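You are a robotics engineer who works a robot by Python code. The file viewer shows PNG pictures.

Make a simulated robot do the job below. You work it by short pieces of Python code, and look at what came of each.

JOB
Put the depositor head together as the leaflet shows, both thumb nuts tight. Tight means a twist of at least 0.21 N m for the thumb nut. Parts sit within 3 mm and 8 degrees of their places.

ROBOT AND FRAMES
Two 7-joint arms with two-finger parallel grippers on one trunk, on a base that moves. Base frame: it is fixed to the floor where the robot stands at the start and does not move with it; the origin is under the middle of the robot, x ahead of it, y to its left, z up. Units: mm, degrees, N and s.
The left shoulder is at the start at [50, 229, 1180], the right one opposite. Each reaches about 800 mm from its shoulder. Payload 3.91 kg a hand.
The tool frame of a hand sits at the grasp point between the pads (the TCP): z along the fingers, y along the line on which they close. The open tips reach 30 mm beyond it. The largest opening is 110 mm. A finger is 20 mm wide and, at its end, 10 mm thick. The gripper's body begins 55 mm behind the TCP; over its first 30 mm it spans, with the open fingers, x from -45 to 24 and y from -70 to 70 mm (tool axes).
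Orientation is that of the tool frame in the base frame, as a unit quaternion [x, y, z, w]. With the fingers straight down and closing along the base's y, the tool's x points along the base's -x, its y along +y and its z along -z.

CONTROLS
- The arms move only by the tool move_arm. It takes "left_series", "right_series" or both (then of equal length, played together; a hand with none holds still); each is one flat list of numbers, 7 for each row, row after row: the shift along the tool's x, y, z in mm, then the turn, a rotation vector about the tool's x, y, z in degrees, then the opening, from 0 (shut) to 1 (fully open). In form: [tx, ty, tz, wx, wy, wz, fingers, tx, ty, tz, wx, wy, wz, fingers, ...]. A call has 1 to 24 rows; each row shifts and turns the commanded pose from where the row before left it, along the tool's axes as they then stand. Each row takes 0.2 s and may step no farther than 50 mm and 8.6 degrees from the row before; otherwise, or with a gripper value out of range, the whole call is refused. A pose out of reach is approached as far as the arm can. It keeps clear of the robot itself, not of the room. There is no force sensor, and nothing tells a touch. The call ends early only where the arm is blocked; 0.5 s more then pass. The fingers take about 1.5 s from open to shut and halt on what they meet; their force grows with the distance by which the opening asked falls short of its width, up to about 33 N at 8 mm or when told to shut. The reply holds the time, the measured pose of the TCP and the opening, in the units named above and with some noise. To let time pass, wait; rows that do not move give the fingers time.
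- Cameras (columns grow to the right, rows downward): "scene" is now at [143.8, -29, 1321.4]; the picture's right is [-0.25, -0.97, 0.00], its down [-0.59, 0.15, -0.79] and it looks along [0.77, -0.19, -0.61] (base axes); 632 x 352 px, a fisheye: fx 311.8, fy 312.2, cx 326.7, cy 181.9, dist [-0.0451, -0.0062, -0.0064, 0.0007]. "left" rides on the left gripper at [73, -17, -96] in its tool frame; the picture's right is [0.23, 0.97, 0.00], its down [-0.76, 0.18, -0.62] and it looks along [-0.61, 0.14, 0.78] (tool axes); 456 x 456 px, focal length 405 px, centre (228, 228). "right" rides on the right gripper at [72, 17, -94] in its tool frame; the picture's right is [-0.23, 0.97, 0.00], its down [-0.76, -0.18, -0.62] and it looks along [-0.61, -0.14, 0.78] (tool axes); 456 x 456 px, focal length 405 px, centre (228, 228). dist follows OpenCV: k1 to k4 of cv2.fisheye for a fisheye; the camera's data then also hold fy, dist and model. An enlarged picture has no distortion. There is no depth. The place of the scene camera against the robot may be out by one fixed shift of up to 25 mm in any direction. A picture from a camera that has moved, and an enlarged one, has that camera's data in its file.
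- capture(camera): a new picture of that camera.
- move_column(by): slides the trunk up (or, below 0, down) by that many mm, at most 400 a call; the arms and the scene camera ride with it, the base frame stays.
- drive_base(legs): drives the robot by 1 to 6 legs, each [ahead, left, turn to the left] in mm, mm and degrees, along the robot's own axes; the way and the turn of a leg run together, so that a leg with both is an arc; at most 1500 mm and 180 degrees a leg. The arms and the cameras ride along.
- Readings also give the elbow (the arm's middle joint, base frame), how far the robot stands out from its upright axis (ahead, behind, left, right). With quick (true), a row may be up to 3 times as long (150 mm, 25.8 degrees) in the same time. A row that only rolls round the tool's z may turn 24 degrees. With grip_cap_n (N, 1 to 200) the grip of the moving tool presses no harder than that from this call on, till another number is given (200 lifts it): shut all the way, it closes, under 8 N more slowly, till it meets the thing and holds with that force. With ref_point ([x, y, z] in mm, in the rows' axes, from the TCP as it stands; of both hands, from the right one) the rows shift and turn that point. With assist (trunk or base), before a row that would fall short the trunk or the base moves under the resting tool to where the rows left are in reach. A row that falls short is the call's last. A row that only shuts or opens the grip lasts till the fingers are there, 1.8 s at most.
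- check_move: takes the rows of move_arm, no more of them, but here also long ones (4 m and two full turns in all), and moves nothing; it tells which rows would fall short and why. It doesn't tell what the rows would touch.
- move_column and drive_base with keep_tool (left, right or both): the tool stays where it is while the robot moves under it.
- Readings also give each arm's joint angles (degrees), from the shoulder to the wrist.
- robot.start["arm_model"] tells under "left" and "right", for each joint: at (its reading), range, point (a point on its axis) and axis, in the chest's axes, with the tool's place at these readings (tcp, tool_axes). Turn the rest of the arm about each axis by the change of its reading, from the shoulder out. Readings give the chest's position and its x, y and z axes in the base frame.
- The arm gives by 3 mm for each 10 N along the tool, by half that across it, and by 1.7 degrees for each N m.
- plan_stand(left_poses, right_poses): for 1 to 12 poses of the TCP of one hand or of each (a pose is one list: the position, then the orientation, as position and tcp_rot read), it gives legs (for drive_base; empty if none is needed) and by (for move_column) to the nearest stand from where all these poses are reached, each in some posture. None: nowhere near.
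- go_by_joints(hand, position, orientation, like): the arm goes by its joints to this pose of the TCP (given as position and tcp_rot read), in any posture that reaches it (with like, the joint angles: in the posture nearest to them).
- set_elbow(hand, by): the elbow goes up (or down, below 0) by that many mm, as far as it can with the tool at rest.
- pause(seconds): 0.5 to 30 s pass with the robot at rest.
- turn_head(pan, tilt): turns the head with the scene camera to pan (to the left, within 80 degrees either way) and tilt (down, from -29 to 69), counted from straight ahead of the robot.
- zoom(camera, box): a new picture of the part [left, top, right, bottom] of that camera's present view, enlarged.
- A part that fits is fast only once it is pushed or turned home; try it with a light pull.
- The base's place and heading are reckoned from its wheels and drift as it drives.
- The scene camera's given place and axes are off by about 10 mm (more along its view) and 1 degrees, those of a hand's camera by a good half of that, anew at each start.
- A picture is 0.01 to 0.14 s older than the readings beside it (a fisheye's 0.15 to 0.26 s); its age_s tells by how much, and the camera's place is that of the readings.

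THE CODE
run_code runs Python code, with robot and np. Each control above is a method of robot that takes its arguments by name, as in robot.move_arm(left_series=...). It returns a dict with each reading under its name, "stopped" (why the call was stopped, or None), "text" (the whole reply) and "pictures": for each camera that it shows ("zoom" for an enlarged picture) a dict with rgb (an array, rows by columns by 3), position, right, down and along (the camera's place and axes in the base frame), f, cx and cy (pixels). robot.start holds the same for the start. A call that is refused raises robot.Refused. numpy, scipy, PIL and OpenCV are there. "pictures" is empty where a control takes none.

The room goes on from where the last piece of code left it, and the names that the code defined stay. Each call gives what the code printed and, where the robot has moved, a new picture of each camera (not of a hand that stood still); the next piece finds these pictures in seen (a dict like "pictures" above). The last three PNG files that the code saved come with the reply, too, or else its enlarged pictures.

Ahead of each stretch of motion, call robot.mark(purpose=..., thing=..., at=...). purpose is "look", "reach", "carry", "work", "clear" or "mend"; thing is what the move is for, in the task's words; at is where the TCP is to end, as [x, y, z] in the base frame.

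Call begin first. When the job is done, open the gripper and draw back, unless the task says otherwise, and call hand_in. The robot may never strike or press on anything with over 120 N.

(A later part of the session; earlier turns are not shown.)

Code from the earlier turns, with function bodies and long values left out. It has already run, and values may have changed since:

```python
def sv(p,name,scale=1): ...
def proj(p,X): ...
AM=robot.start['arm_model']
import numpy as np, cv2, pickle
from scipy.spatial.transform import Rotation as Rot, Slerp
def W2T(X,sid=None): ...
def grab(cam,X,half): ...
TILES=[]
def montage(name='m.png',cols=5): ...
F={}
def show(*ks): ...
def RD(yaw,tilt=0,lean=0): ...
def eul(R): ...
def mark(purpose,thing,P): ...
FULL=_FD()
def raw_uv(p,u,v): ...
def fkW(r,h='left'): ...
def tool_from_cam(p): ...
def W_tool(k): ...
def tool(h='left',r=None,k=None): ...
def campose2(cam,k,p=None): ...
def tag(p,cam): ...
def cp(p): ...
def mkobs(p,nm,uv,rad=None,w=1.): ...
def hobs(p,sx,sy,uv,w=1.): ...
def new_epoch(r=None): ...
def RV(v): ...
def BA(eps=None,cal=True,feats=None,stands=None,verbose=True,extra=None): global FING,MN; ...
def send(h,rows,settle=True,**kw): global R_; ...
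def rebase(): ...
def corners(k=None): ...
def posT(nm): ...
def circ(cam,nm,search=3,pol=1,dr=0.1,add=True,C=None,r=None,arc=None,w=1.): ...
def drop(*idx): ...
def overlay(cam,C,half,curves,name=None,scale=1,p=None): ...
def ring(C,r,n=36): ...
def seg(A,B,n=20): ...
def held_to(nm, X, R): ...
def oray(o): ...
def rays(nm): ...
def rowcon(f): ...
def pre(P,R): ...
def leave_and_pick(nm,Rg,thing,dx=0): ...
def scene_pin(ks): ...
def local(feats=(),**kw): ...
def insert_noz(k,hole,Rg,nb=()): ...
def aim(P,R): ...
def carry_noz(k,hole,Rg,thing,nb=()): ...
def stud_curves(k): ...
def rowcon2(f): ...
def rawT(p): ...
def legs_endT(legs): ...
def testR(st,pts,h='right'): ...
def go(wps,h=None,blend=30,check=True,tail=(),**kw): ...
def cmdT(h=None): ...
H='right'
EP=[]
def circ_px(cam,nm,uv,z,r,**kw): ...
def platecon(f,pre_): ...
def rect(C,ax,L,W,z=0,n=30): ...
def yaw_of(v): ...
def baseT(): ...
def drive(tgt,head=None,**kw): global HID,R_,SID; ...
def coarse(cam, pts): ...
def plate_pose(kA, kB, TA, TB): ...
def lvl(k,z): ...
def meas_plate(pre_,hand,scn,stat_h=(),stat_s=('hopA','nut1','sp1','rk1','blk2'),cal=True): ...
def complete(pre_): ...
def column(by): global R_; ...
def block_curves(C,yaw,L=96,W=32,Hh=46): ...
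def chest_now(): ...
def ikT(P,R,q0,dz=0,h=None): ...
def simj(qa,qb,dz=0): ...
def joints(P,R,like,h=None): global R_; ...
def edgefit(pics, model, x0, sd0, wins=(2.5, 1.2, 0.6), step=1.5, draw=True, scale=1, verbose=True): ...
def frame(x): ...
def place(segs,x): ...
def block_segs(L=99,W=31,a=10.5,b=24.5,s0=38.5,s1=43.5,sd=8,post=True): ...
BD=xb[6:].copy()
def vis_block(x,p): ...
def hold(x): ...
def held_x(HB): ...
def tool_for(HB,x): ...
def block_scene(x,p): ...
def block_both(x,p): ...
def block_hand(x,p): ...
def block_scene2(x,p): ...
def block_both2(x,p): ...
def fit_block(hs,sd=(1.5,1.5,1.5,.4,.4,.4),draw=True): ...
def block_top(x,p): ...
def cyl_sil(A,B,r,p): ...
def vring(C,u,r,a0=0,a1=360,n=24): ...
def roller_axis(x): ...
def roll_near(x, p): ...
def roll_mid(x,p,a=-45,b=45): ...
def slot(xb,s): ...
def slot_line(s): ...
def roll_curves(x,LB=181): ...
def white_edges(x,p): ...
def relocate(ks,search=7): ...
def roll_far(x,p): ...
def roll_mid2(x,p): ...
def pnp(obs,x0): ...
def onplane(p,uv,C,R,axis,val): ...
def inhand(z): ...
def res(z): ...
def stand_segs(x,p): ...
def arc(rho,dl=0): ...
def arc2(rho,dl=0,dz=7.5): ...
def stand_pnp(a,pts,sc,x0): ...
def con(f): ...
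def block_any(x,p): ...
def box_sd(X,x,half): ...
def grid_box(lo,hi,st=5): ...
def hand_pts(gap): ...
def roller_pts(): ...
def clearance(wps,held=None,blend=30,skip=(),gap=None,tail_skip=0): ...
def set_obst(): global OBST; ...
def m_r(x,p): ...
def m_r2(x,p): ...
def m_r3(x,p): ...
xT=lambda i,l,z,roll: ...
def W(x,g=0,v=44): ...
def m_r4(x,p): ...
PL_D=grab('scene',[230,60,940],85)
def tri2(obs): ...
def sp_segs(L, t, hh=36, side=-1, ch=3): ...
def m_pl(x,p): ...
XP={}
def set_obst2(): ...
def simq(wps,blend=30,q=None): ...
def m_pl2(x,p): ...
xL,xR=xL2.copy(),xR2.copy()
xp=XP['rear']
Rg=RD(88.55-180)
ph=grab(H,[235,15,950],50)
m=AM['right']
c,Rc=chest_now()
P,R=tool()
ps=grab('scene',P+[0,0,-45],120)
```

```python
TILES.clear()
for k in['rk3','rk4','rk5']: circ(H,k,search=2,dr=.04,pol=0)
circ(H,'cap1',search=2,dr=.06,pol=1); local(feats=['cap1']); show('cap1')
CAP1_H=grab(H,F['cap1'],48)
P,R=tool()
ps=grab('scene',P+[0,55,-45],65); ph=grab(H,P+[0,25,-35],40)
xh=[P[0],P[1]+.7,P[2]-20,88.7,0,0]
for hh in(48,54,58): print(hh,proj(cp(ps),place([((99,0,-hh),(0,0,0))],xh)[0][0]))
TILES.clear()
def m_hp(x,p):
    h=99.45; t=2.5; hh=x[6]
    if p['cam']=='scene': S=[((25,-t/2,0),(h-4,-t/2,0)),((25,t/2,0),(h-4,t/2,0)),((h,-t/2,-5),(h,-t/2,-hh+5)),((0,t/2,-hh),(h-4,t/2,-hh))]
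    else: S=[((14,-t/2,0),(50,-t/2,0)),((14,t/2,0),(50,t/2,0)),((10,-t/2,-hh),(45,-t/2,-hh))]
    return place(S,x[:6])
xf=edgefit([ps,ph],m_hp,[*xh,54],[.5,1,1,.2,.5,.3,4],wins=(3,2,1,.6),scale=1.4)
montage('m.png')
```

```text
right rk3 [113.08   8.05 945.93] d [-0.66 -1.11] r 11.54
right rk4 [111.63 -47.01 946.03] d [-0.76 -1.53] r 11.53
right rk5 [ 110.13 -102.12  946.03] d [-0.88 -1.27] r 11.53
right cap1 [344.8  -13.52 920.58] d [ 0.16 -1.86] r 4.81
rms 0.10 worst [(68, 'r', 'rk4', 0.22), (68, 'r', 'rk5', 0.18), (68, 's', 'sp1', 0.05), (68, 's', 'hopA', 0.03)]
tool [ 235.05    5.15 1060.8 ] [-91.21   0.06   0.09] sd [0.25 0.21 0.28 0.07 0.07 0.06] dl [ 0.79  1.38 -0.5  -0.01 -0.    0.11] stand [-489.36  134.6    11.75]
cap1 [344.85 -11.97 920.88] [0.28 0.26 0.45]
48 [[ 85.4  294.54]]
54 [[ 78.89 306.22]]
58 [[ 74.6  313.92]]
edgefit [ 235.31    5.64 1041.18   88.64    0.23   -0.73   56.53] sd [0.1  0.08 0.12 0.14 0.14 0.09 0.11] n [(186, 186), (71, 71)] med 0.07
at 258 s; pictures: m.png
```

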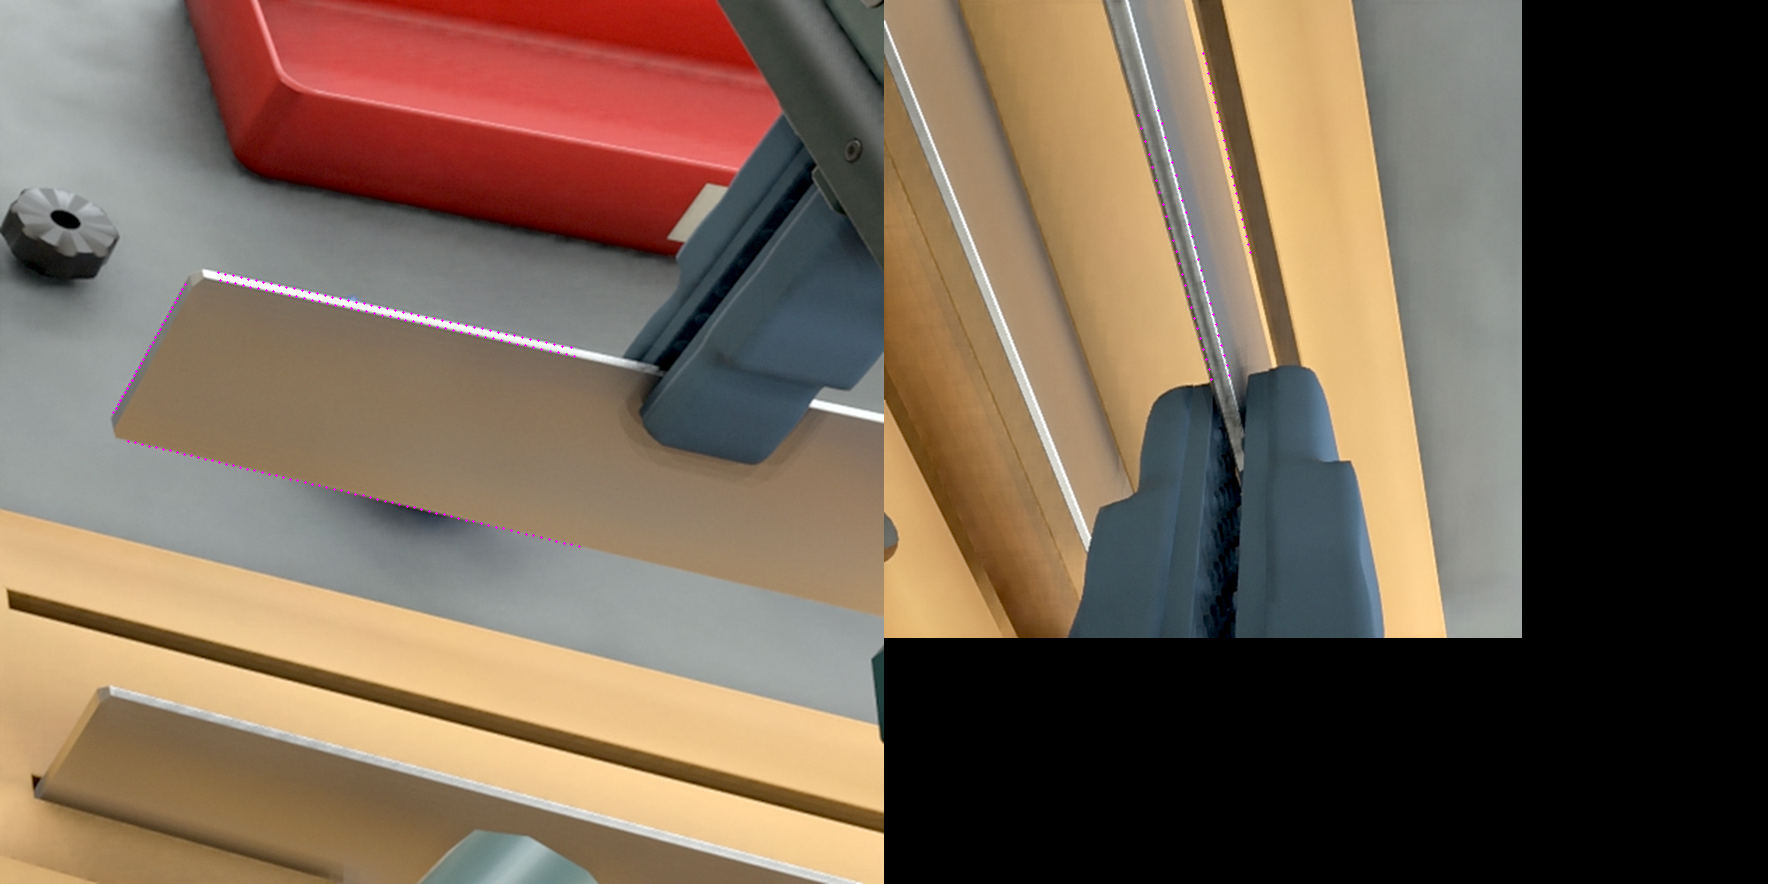

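```python
TILES.clear()
x0=xf.copy(); x0[5]=1.2; x0[6]=55
xf=edgefit([ps,ph],m_hp,x0,[.5,1,1,.2,.5,1,2],wins=(.8,.6,.5),scale=1.4)
montage('m2.png')
HB=hold(xf[:6]); print(HB[0],Rot.from_matrix(HB[1]@np.diag([1,-1,-1.])).as_rotvec(degrees=True))
def pslot(s):
    def e(xb,sg):
        C,R=frame([*xb[:4],0,0]); return C+R@[s,sg*(BD[1]/2-BD[6]),0]
    A,B=e(xL,-1),e(xR,1); return (A+B)/2,yaw_of(A-B),np.linalg.norm(A-B)
print(pslot(40.95),pslot(-40.95))
Cs,ys,_=pslot(40.95)
PLP=grid_box([-99.5,-1.25,-55.5],[99.5,1.25,0],3)
xP=lambda i,l,z,y=ys:[i,l,z,y,0,0]
wps=[W(xP(305,130,1106)),W(xP(Cs[0]+3,370,1108)),W(xP(Cs[0],Cs[1],1097.5),0,25)]
del OBST['plates']; OBST['plateF']=([179,7.4,933.5,-1.4,0,0],[1.3,99.5,27.5])
clearance(wps,held=PLP,gap=3); simq(wps)
```

```text
edgefit [ 235.11    5.91 1041.32   88.65    0.19   -0.02   55.79] sd [0.1  0.07 0.12 0.13 0.13 0.09 0.11] n [(185, 185), (71, 71)] med 0.07
[ 0.73  0.07 19.48] [-0.11 -0.25  0.13]
(array([ 329.82,  441.37, 1036.3 ]), np.float64(90.78233339929646), np.float64(201.29038076270328)) (array([ 247.94,  440.04, 1036.3 ]), np.float64(90.78062235946445), np.float64(198.96242638601254))
clearance (mm,row of 13): [(('held', 'blockR'), (5.8, 13.0)), (('held', 'blockL'), (5.8, 13.0)), (('held', 'roller1'), (12.0, 13.0)), (('held', 'studR'), (19.3, 6.3)), (('held', 'axles'), (24.6, 13.0))]
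[ 246.   24. 1071.] [ 96. 125. -91. 115. -91.  95. -49.] 0.0
[ 265.   59. 1089.] [ 96. 117. -89. 113. -90.  98. -45.] 0.0
[ 285.   93. 1107.] [ 97. 110. -86. 109. -89. 100. -41.] 0.0
[ 302.  129. 1122.] [ 97. 102. -84. 105. -88. 102. -38.] 0.0
[ 310.  172. 1126.] [ 96.  95. -84. 103. -88. 102. -33.] 0.0
[ 315.  215. 1126.] [ 96.  88. -85. 100. -88. 101. -29.] 0.0
[ 320.  258. 1127.] [ 98.  81. -88.  96. -87. 100. -26.] 0.0
[ 325.  301. 1127.] [100.  73. -91.  91. -87.  98. -23.] 0.0
[ 330.  344. 1127.] [103.  66. -97.  85. -85.  96. -22.] 0.0
[ 332.  380. 1125.] [ 105.   59. -101.   80.  -83.   93.  -21.] 0.0
[ 331.  404. 1122.] [ 106.   55. -104.   76.  -81.   91.  -21.] 0.0
[ 330.  428. 1119.] [ 107.   50. -107.   72.  -78.   89.  -21.] 0.0
[ 330.  441. 1117.] [ 107.   48. -109.   70.  -77.   88.  -21.] 0.0
at 258 s; pictures: m2.png
```

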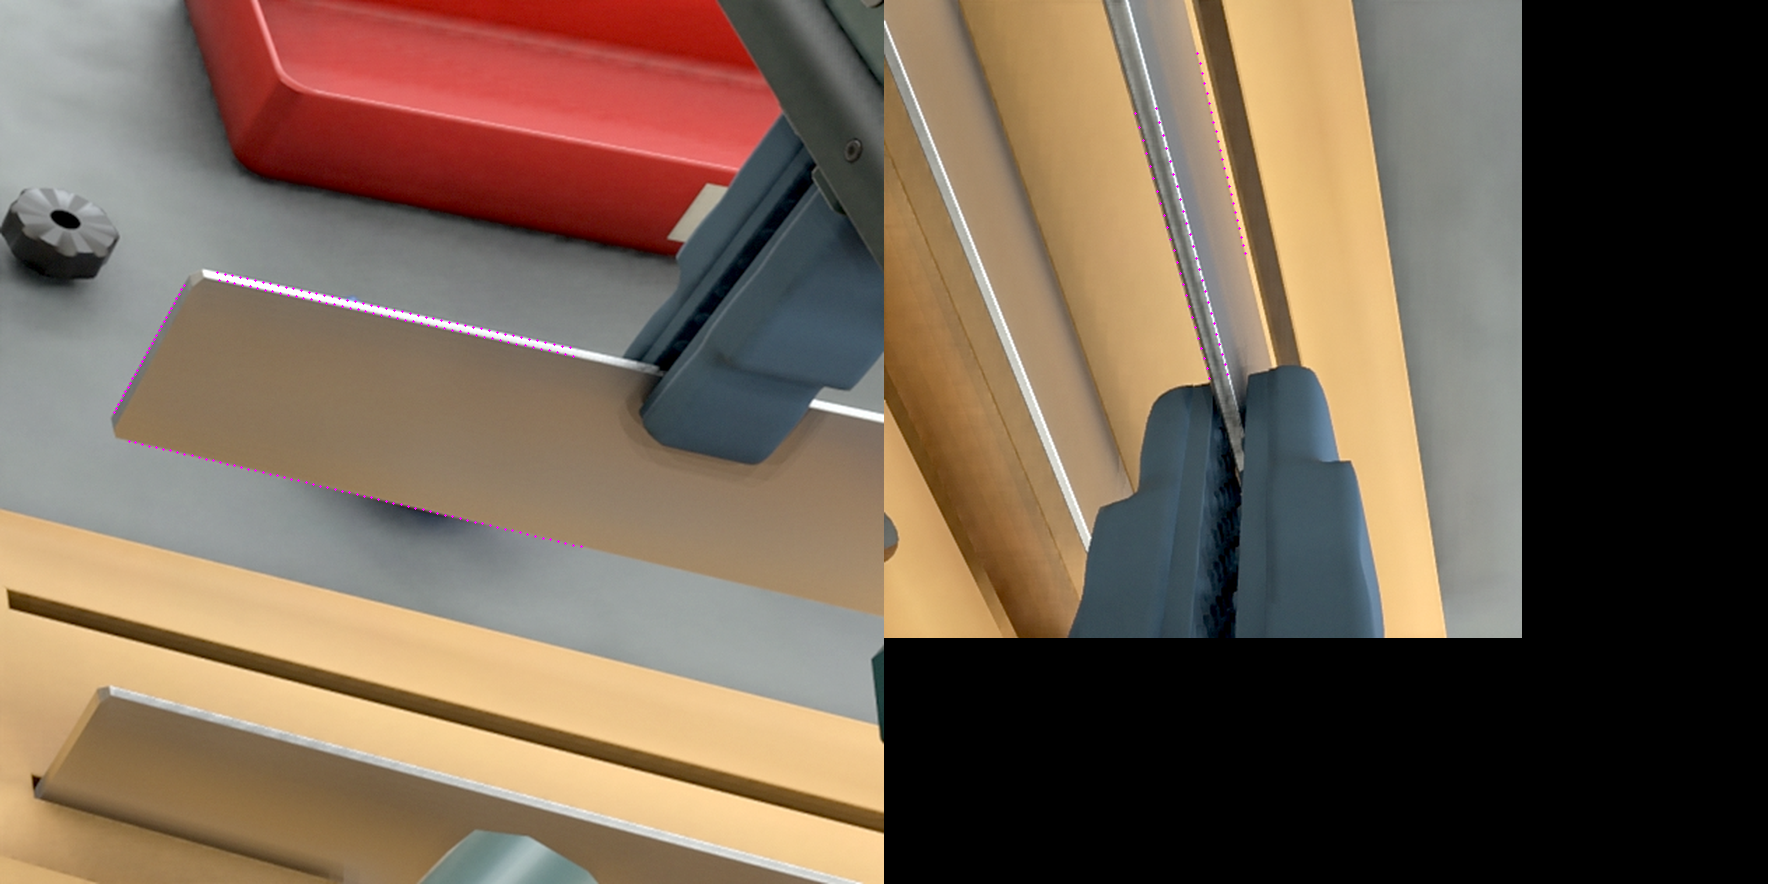

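```python
PH=55.6
def safe_go(wps,held=None,gap=None,skip=(),minc=4,**kw):
    o=clearance(wps,held=held,gap=gap,skip=skip,blend=kw.get('blend',30))
    if o and min(v[0] for v in o.values())<minc: raise RuntimeError('too close')
    go(wps,**kw)
wps=[W(xP(328,130,1108)),W(xP(Cs[0]+2,365,1109)),W(xP(Cs[0]-1,Cs[1]-2,1097),0,25)]
safe_go(wps,held=PLP,gap=3)
scene_pin(['hopA','sp1','rk1','nut2']); local()
xh=held_x(HB); print(xh)
def pl_curves(x):
    h=99.45; return [np.concatenate([seg(*s,n=25) for s in place([((-h,1.25,0),(h,1.25,0)),((-h,1.25,-PH),(h,1.25,-PH)),((h,1.25,0),(h,1.25,-PH)),((-h,1.25,0),(-h,1.25,-PH))],x)])]
overlay('scene',[330,441,1060],140,pl_curves(xh),name='m.png',scale=1.6)
```

```text
clearance (mm,row of 14): [(('held', 'blockR'), (5.3, 14.0)), (('held', 'blockL'), (5.3, 14.0)), (('held', 'roller1'), (11.0, 14.0)), (('held', 'axles'), (23.6, 14.0))]
ep 69 14 rows; meas-cmd [ 0.32  2.23 -0.22] [-0.28  0.16 -0.07]
t 261.7 at [ 329.12  440.78 1116.26] ypr [-89.15  -0.02   0.28] gap 3.4 q [ 93.  49. -86.  70. -90.  97. -20.] chest z 1256.4 stopped None
scene nut2 rejected [-0.1 -0.5  0. ]
rms 0.03 worst [(69, 's', 'rk1', 0.04), (69, 's', 'sp1', 0.03), (69, 's', 'hopA', 0.02)]
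tool [ 329.08  440.79 1116.25] [-89.2    0.03   0.26] sd [0.56 0.56 0.55 0.08 0.08 0.08] dl [ 0.14  0.05 -0.05  0.05 -0.08 -0.08] stand [-489.36  134.6    11.75]
[ 329.05  441.54 1096.77   90.66    0.22    0.15]
at 262 s; pictures: scene, right, m.png
```

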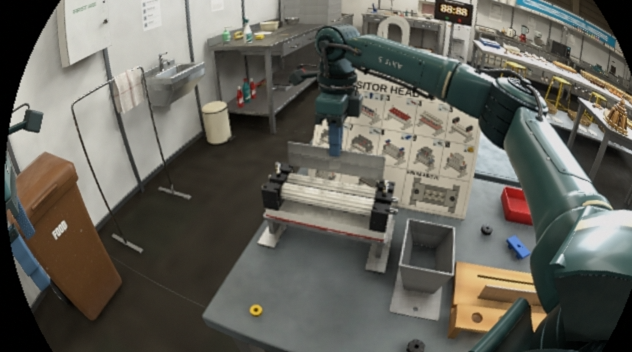

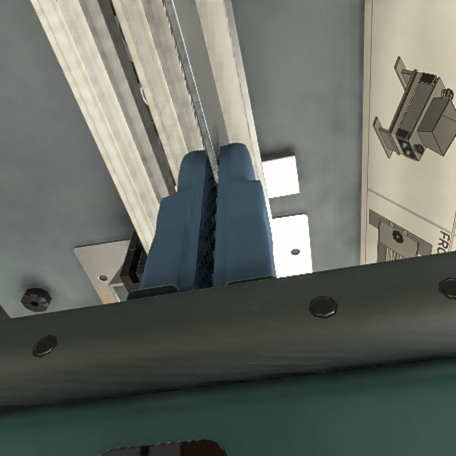

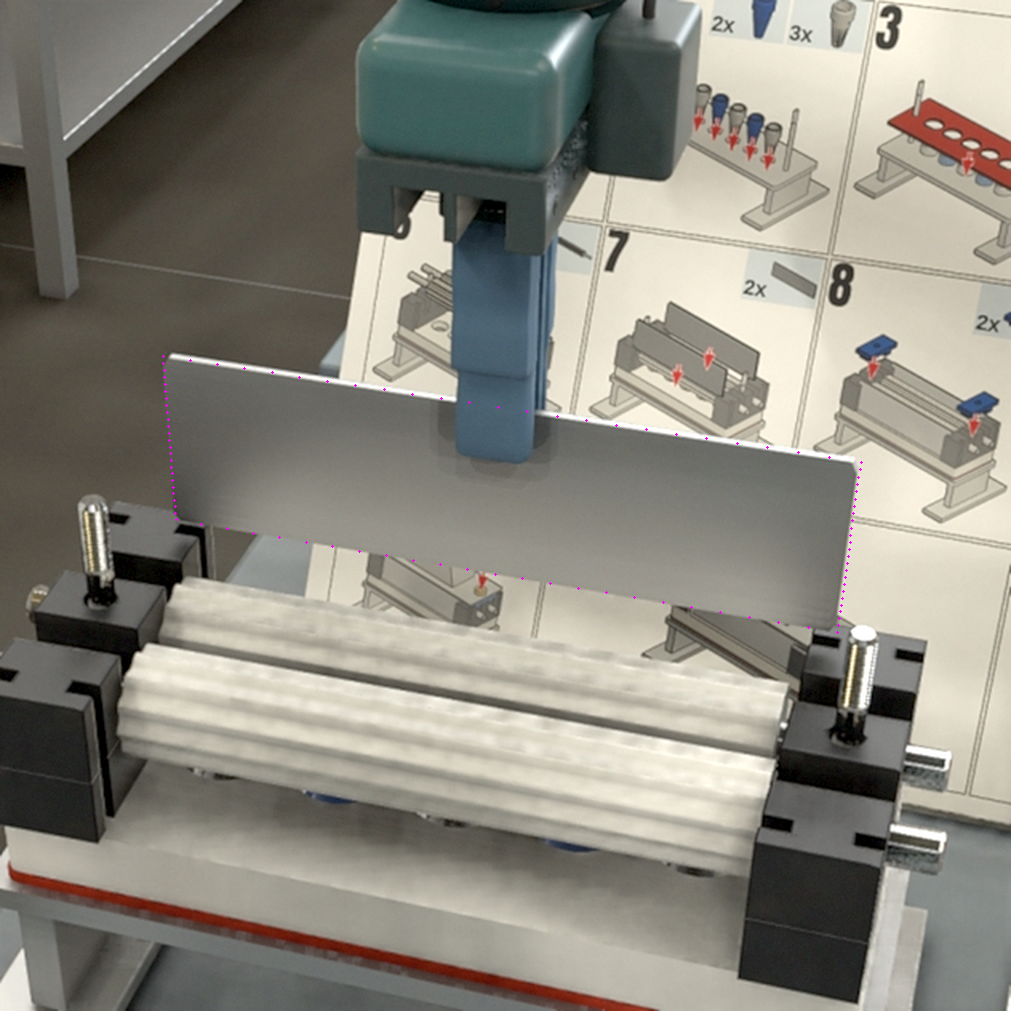

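```python
TILES.clear()
for k in['hopA','hopB','nut1']: circ(H,k,search=2.5,dr=.06,pol=1)
local(); TILES.clear()
xh=held_x(HB); print(xh)
pbL=grab('scene',[310,535,1055],50); pbR=grab('scene',[315,345,1055],50); ph=grab(H,[329,470,1075],45)
def m_hp2(x,p):
    h=99.45; t=2.5; hh=PH
    if p is pbL: S=[((45,-t/2,0),(h-4,-t/2,0)),((45,t/2,0),(h-4,t/2,0)),((h,t/2,-5),(h,t/2,-hh+5)),((45,t/2,-hh),(h-4,t/2,-hh))]
    elif p is pbR: S=[((-45,t/2,0),(-h+4,t/2,0)),((-h,t/2,-5),(-h,t/2,-hh+5)),((-45,t/2,-hh),(-h+4,t/2,-hh))]
    else: S=[((14,-t/2,0),(50,-t/2,0)),((14,t/2,0),(50,t/2,0)),((10,-t/2,-hh),(45,-t/2,-hh))]
    return place(S,x[:6])
xf=edgefit([pbL,pbR,ph],m_hp2,xh,[.5,1,1,.2,.3,.3],wins=(1.2,.8,.5))
def rear_blk(x,p): return place([s for s in block_segs(*BD,post=False) if min(s[0][0],s[1][0])>20],x)
for p,xb in((pbL,xL),(pbR,xR)): edgefit([p],rear_blk,xb,[1,1,.02,.05,.02,.02],wins=(1,.6))
montage('m.png',3)
C,R=frame(xf); print('bottom',C+R@[99.45,0,-PH],C+R@[-99.45,0,-PH], 'slots',slot(xL,40.95),slot(xR,40.95))
```

```text
right hopA [142.58 228.37 903.05] d [-0.2   0.23] r 4.79
right hopB [358.43 225.5  903.05] d [-0.34  0.34] r 4.87
right nut1 [ 57.67 217.16 916.97] d [-0.85 -0.03] r 4.31
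rms 0.12 worst [(69, 'r', 'nut1', 0.21), (69, 'r', 'hopA', 0.2), (69, 's', 'rk1', 0.04), (69, 'r', 'hopB', 0.03)]
tool [ 329.12  440.55 1116.21] [-89.19   0.02   0.2 ] sd [0.3  0.34 0.34 0.06 0.05 0.05] dl [ 0.13 -0.2  -0.09  0.02 -0.13 -0.06] stand [-489.36  134.6    11.75]
[ 329.11  441.29 1096.73   90.68    0.24    0.09]
edgefit [ 328.88  441.98 1096.45   90.68    0.14   -0.15] sd [0.08 0.07 0.06 0.1  0.07 0.07] n [(106, 129), (95, 96), (71, 71)] med 0.07
edgefit [ 287.16  547.88 1036.37    1.74    0.03   -0.  ] sd [0.1  0.12 0.02 0.05 0.02 0.02] n [(76, 92)] med 0.11
edgefit [ 290.2   332.62 1036.23    0.12    0.04   -0.  ] sd [0.1  0.09 0.02 0.05 0.02 0.02] n [(83, 92)] med 0.10
bottom [ 327.85  541.3  1040.62] [ 330.21  342.41 1041.09] slots [ 328.21  549.8  1036.37] [ 331.21  332.94 1036.23]
at 262 s; pictures: m.png
```

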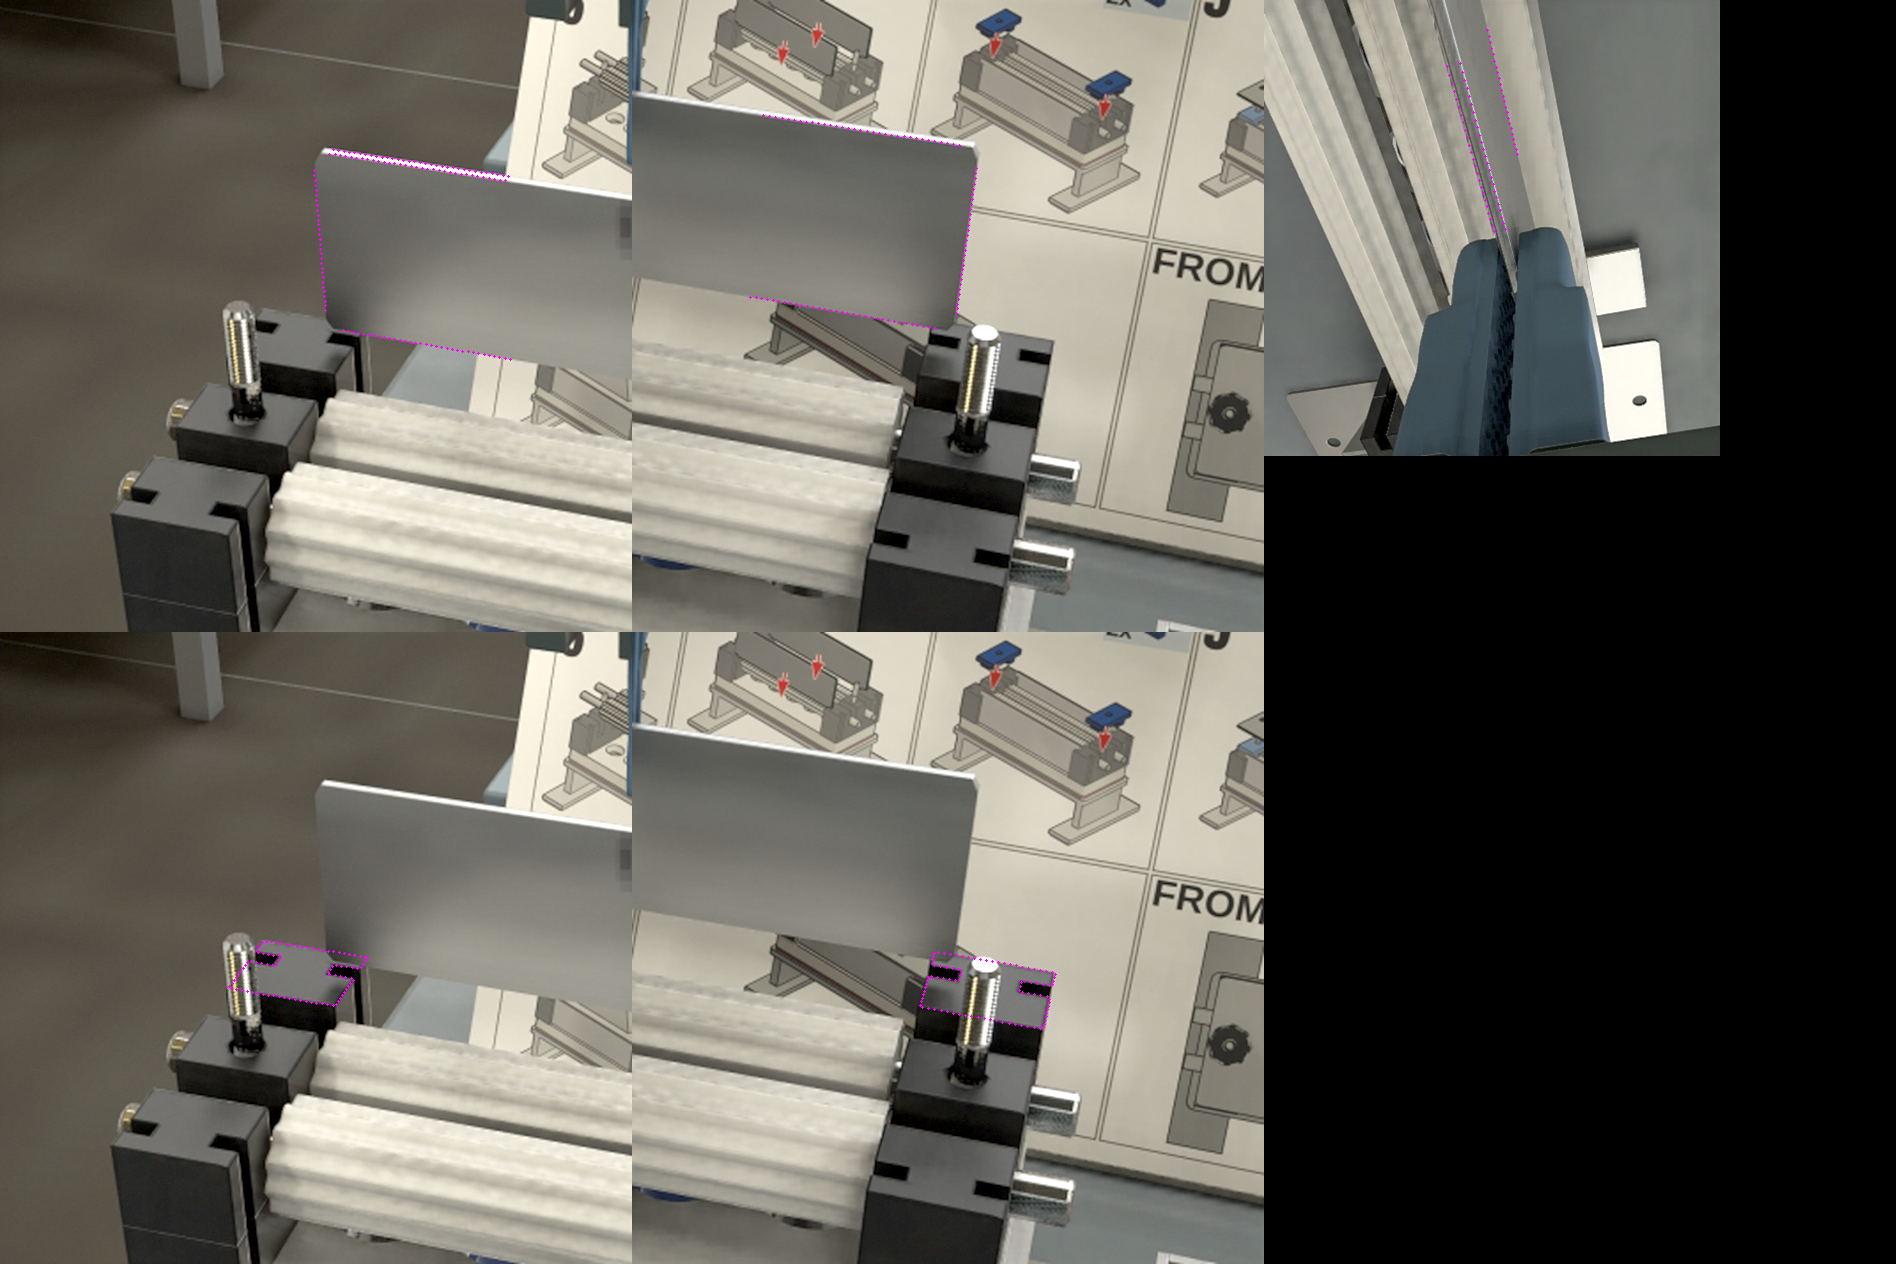

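```python
HB=hold(xf)
P1,R1=aim(*tool_for(HB,xP(329.75,441.1,1094))); P2,R2=aim(*tool_for(HB,xP(329.75,441.1,1081)))
go([(P1,R1,0,5),(P2,R2,0,7)],blend=1)
scene_pin(['hopA','sp1','rk1']); 
for k in['hopB']: circ(H,k,search=2.5,dr=.06,pol=1)
local(); TILES.clear()
xh=held_x(HB); print(xh)
pbL=grab('scene',[310,535,1050],50); pbR=grab('scene',[315,345,1050],50); ph=grab(H,[329,470,1060],45)
for p in(pbL,pbR): overlay(None,None,None,pl_curves(xh),p=p,scale=1.4)
montage('m.png')
```

```text
ep 70 4 rows; meas-cmd [0.05 2.33 0.85] [-0.32 -0.02 -0.04]
t 264.1 at [ 329.78  439.95 1101.87] ypr [-89.12  -0.17   0.34] gap 3.4 q [ 92.  49. -86.  70. -91.  96. -20.] chest z 1256.4 stopped None
right hopB [358.93 224.41 903.05] d [ 0.17 -0.75] r 4.88
rms 0.02 worst [(70, 's', 'rk1', 0.04), (70, 's', 'sp1', 0.02), (70, 's', 'hopA', 0.01), (70, 'r', 'hopB', 0.01)]
tool [ 329.68  440.16 1101.7 ] [-89.16  -0.11   0.31] sd [0.34 0.44 0.46 0.06 0.08 0.07] dl [-0.3   0.2  -0.2  -0.01 -0.08 -0.04] stand [-489.36  134.6    11.75]
[ 329.41  441.54 1081.94   90.7     0.26   -0.04]
at 264 s; pictures: scene, right, m.png
```

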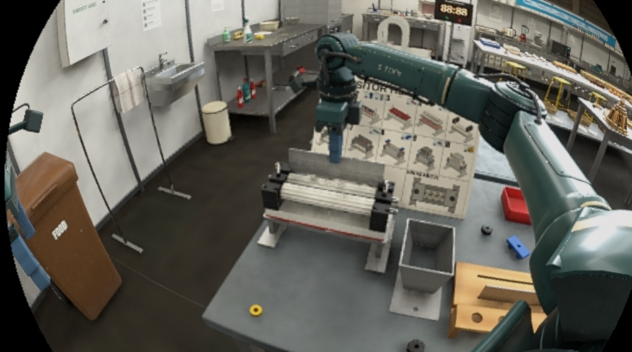

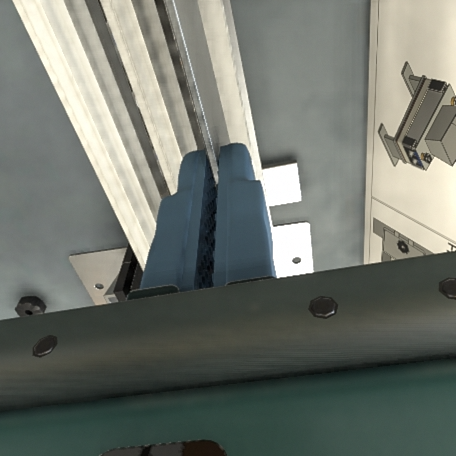

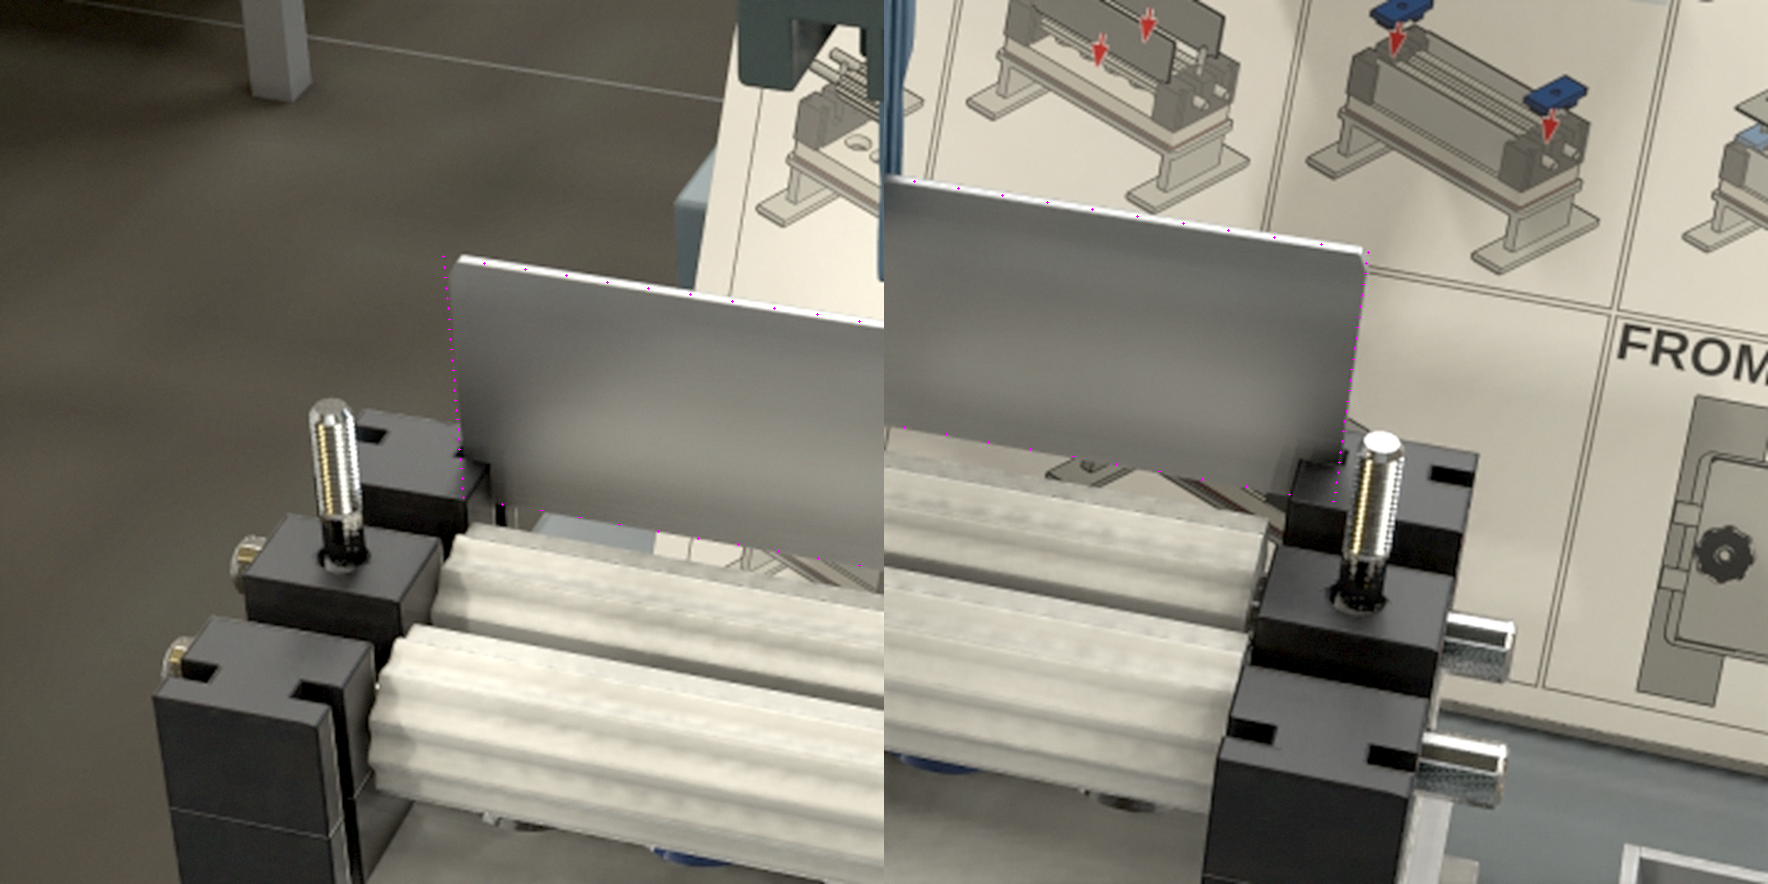

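```python
P2,R2=aim(*tool_for(HB,xP(329.75,441.2,1043.4)))
go([(P2,R2,0,14)])
scene_pin(['hopA','sp1','rk1']); local(); xh=held_x(HB); print(xh)
pbL=grab('scene',[310,535,1035],45); pbR=grab('scene',[315,345,1035],45)
TILES.clear()
for p in(pbL,pbR): overlay(None,None,None,pl_curves(xh),p=p,scale=1.4)
montage('m.png')
```

```text
ep 71 4 rows; meas-cmd [0.43 2.3  0.87] [-0.15  0.06 -0.02]
t 265.8 at [ 330.52  439.48 1063.35] ypr [-89.1    0.01   0.41] gap 3.5 q [ 88.  50. -88.  71. -91.  90. -20.] chest z 1259.4 stopped None
rms 0.06 worst [(71, 's', 'hopA', 0.08), (71, 's', 'sp1', 0.05), (71, 's', 'rk1', 0.02)]
tool [ 330.51  439.56 1063.27] [-89.14   0.05   0.39] sd [0.56 0.56 0.55 0.08 0.08 0.08] dl [-0.21 -0.05  0.37  0.01 -0.02 -0.01] stand [-489.36  134.6    11.75]
[ 330.2   441.01 1043.51   90.73    0.1     0.04]
at 266 s; pictures: scene, right, m.png
```

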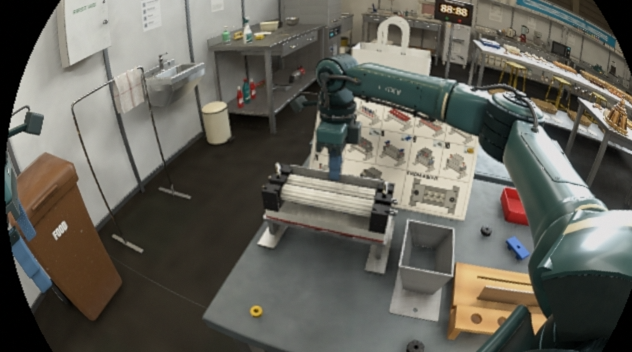

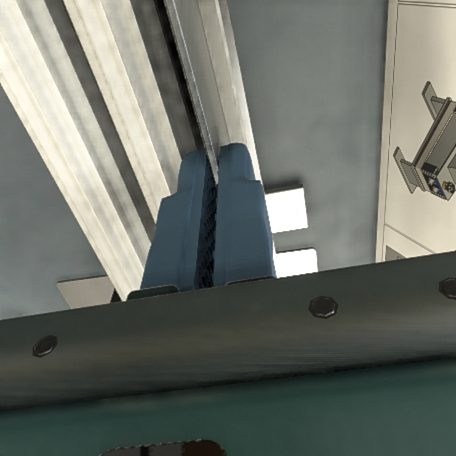

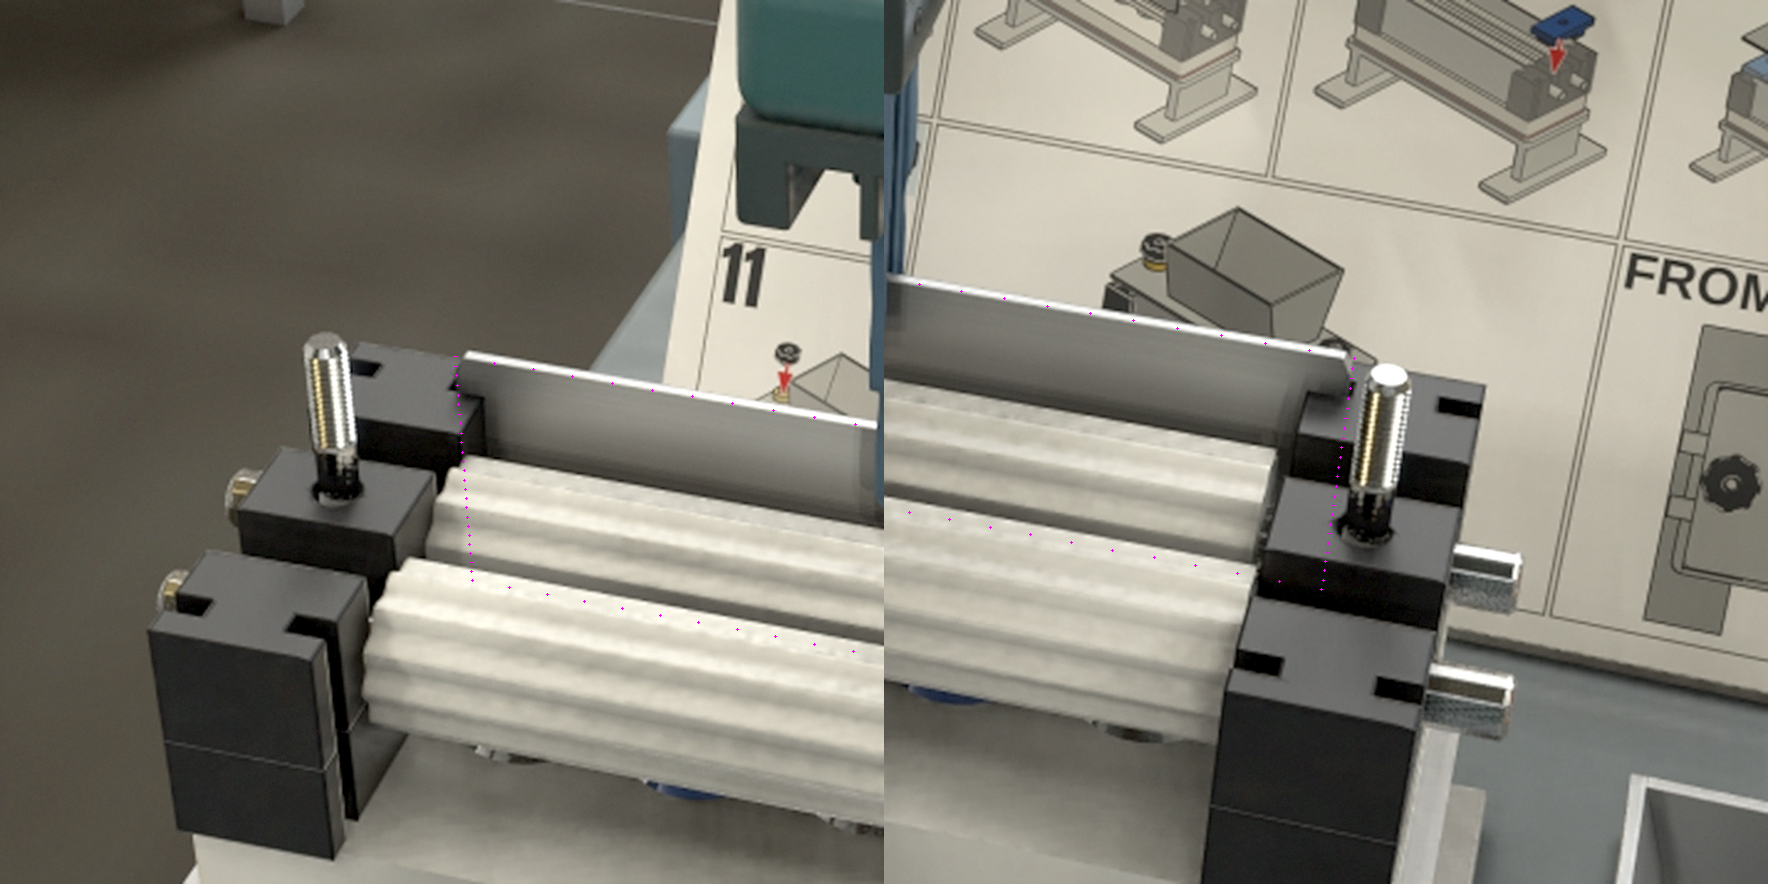

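```python
mark('clear','side plate',[329,440,1100])
send(H,[[0]*6+[11/110.]],settle=False)
OBST['plateRear']=([329.8,441.3,1015.5,.78,0,0],[1.3,99.5,27.8])
P0,R0=cmdT(); xp=XP['front']; Rg=RD(88.6-180); off=np.array([.6,1.7,1.3])
Pg=np.array([xp[0],xp[1],981.0])-off
wps=[(P0+[0,0,50],R0,14,25),([322,290,1112],R0,20),(Pg+[0,15,55],Rg,20),(Pg,Rg,20,20)]
mark('reach','side plate',Pg)
safe_go(wps,minc=3,blend=20,tail=[0])
scene_pin(['hopA','sp1','rk1']); TILES.clear()
for k in['rk3','rk4']: circ(H,k,search=3,dr=.04,pol=0)
local(); montage('m.png')
```

```text
clearance (mm,row of 16): [(('hand', 'roller1'), (4.3, 0.2)), (('hand', 'plateRear'), (4.5, 0.2)), (('hand', 'plateF'), (8.0, 15.0)), (('hand', 'axles'), (13.9, 0.2)), (('hand', 'studR'), (15.3, 4.9)), (('hand', 'rack2'), (15.8, 16.0))]
ep 73 17 rows; meas-cmd [0.39 2.58 0.46] [0.09 0.25 0.18]
t 271.7 at [178.74   8.3  980.16] ypr [-91.22   0.08   0.25] gap 3.3 q [  89.  135. -107.  125. -100.   75.  -48.] chest z 1254.2 stopped None
right rk3 [114.98   9.85 945.93] d [1.24 0.68] r 11.43
right rk4 [113.59 -44.73 946.03] d [1.19 0.75] r 11.44
rms 0.04 worst [(73, 'r', 'rk3', 0.05), (73, 's', 'hopA', 0.05), (73, 's', 'sp1', 0.04), (73, 'r', 'rk4', 0.03)]
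tool [177.87   7.88 980.67] [-91.26   0.14   0.27] sd [0.24 0.19 0.32 0.08 0.08 0.07] dl [-1.34 -0.61  0.57  0.09 -0.   -0.02] stand [-489.36  134.6    11.75]
at 272 s; pictures: scene, right, m.png
```

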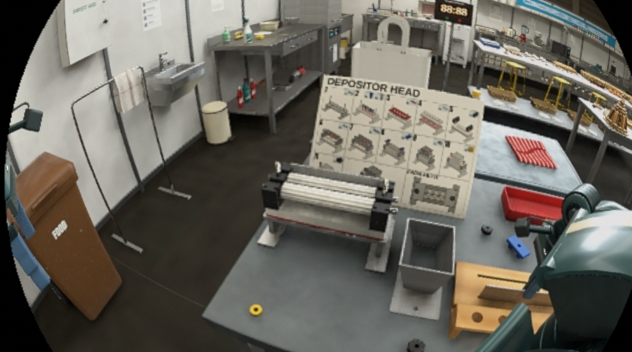

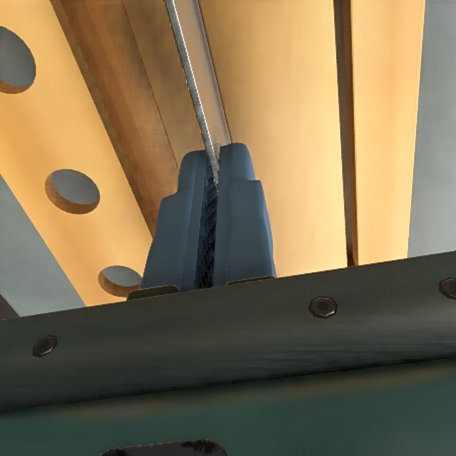

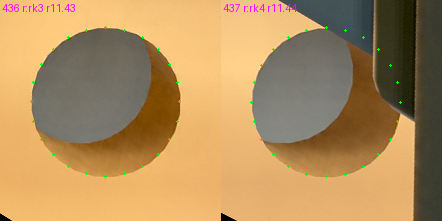

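```python
def meas_blocks(draw=True):
    global xL,xR,pbL,pbR
    pbL=grab('scene',[288,548,1025],58); pbR=grab('scene',[290,332,1025],58)
    xL=edgefit([pbL],block_any,xL,[1,1,.02,2,.02,.02],wins=(1.2,.8,.5),draw=draw); xR=edgefit([pbR],block_any,xR,[1,1,.02,2,.02,.02],wins=(1.2,.8,.5),draw=draw)
TILES.clear(); meas_blocks()
print(pslot(40.95),pslot(-40.95))
pt=grab('scene',[330,441,1043],110)
xrp=edgefit([pt],lambda x,p:place([((-95,1.25,0),(95,1.25,0)),((-95,-1.25,0),(95,-1.25,0))],x),[329.8,441.3,1043.3,90.78,0,0],[.3,.01,2,.05,.5,.01],wins=(1.5,.8))
montage('m.png')
P,R=tool(); HB=hold([P[0],7.43,961.0,eul(R)[0]+180,0.05,0]); HB=(HB[0]*[1,0,1],HB[1]); print(HB[0])
Cs,ys,_=pslot(-40.95)
xP=lambda i,l,z,y=ys:[i,l,z,y,0,0]
del OBST['plateF']
P0,R0=cmdT()
wps=[(P0+[0,0,55],R0,0,25),W(xP(228,130,1106)),W(xP(Cs[0]-3,365,1109)),W(xP(Cs[0]-.3,Cs[1]-2.3,1096.5),0,25)]
clearance(wps,held=PLP,gap=3);simq(wps)
```

```text
edgefit [ 287.25  548.75 1036.37    2.13    0.03   -0.  ] sd [0.06 0.11 0.02 0.14 0.02 0.02] n [(233, 249)] med 0.13
edgefit [ 290.19  332.63 1036.23    0.37    0.05    0.  ] sd [0.06 0.06 0.02 0.07 0.02 0.02] n [(233, 250)] med 0.11
(array([ 329.77,  441.59, 1036.3 ]), np.float64(90.74601856374937), np.float64(201.8018120311111)) (array([ 247.9,  439.8, 1036.3]), np.float64(90.7396061670485), np.float64(199.28800005701862))
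edgefit [ 329.8   441.3  1043.02   90.78   -0.04    0.  ] sd [0.3  0.01 0.21 0.05 0.04 0.01] n [(251, 252)] med 0.08
[-0.5   0.   19.67]
clearance (mm,row of 15): [(('held', 'rack'), (-9.2, 0.2)), (('held', 'blockR'), (4.8, 15.0)), (('held', 'blockL'), (4.8, 15.0)), (('held', 'table'), (7.9, 0.2)), (('held', 'roller2'), (11.3, 15.0)), (('held', 'axles'), (24.7, 15.0)), (('hand', 'rack2'), (25.0, 0.2)), (('held', 'hopper'), (25.0, 4.2))]
[178.   6. 995.] [  89.  136. -104.  126.  -98.   78.  -49.] 0.0
[ 179.    6. 1019.] [ 87. 137. -99. 127. -95.  80. -49.] 0.0
[ 185.   23. 1047.] [ 87. 135. -93. 127. -91.  85. -47.] 0.0
[ 199.   56. 1072.] [ 88. 128. -87. 127. -88.  90. -41.] 0.0
[ 212.   90. 1096.] [ 88. 120. -82. 125. -85.  94. -35.] 0.0
[ 225.  125. 1119.] [ 88. 112. -77. 123. -83.  98. -30.] 0.0
[ 231.  167. 1126.] [ 87. 104. -75. 121. -83. 100. -23.] 0.0
[ 234.  211. 1127.] [ 80.  96. -69. 119. -83. 100. -17.] 0.0
[ 237.  255. 1127.] [ 81.  87. -68. 116. -85. 101. -12.] 0.0
[ 240.  298. 1128.] [ 90.  79. -78. 112. -85. 101.  -8.] 0.0
[ 243.  342. 1128.] [ 96.  71. -85. 106. -85.  99.  -6.] 0.0
[ 245.  377. 1126.] [ 99.  65. -91. 101. -84.  97.  -4.] 0.0
[ 246.  401. 1122.] [ 98.  60. -91.  97. -85.  96.  -4.] 0.0
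[ 247.  426. 1118.] [ 97.  56. -91.  93. -85.  95.  -4.] 0.0
[ 248.  438. 1116.] [ 97.  54. -91.  91. -85.  95.  -4.] 0.0
at 272 s; pictures: m.png
```

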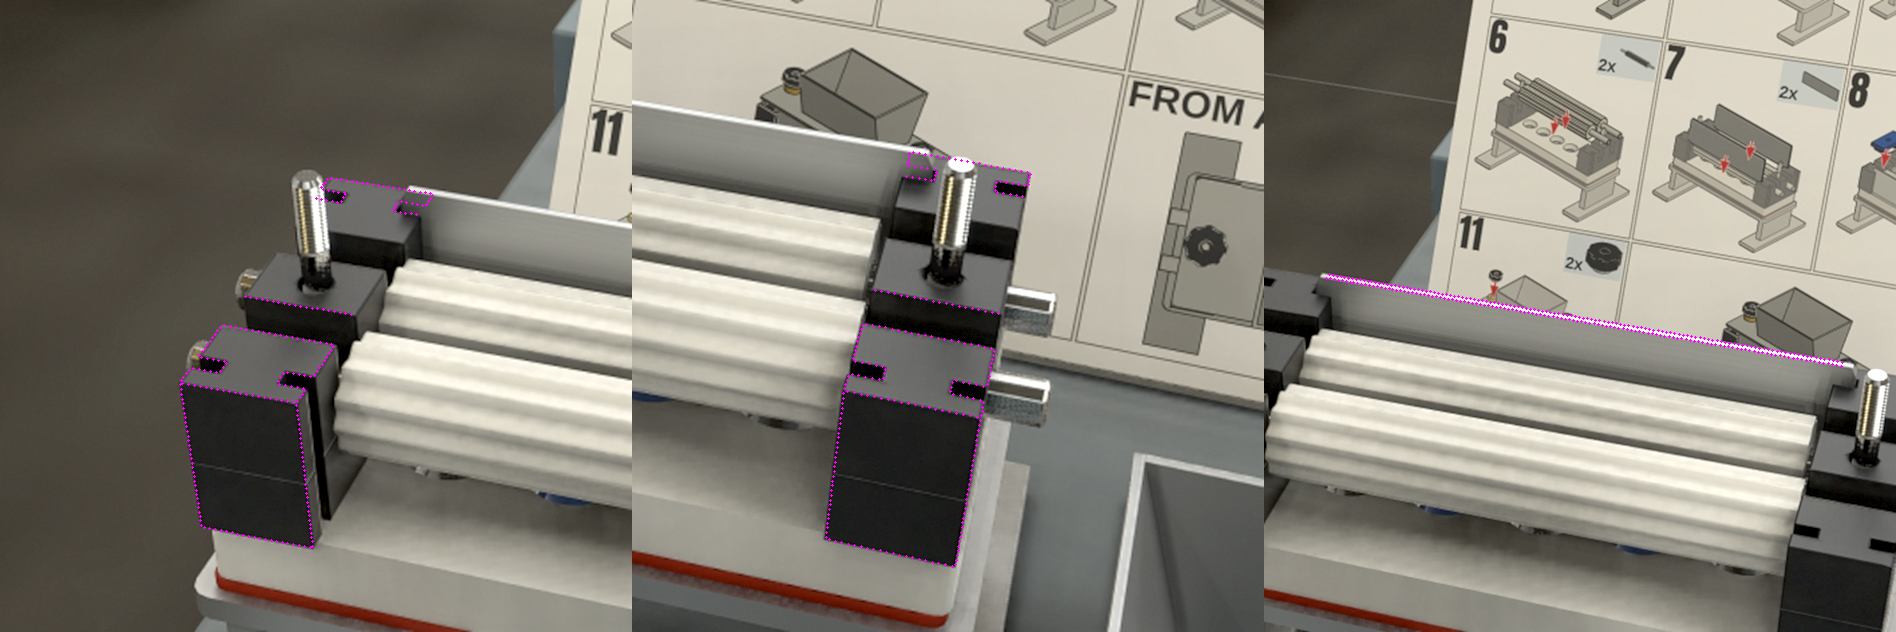

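```python
mark('carry','side plate',[247.9,439.8,1063])
safe_go(wps,held=PLP,gap=3,skip=('rack',),blend=22)
scene_pin(['hopA','sp1','rk1']); TILES.clear()
sv(FULL[H],'h.png',1.2)
xh=held_x(HB); print(xh)
overlay('scene',[248,441,1060],140,pl_curves(xh),name='m.png',scale=1.6)
```

```text
clearance (mm,row of 15): [(('held', 'blockR'), (4.8, 15.0)), (('held', 'blockL'), (4.8, 15.0)), (('held', 'table'), (7.9, 0.2)), (('held', 'roller2'), (11.3, 15.0)), (('held', 'axles'), (24.7, 15.0)), (('held', 'hopper'), (24.9, 4.2)), (('hand', 'rack2'), (25.0, 0.2))]
ep 74 15 rows; meas-cmd [-2.21  1.89  0.94] [-0.22  0.12 -0.12]
t 275.7 at [ 245.47  439.82 1117.11] ypr [-89.38  -0.03   0.39] gap 3.2 q [ 89.  53. -80.  91. -90. 100.  -3.] chest z 1255.2 stopped None
[ 245.35  439.31 1097.44   90.62    0.22    0.12]
at 276 s; pictures: scene, right, h.png, m.png
```

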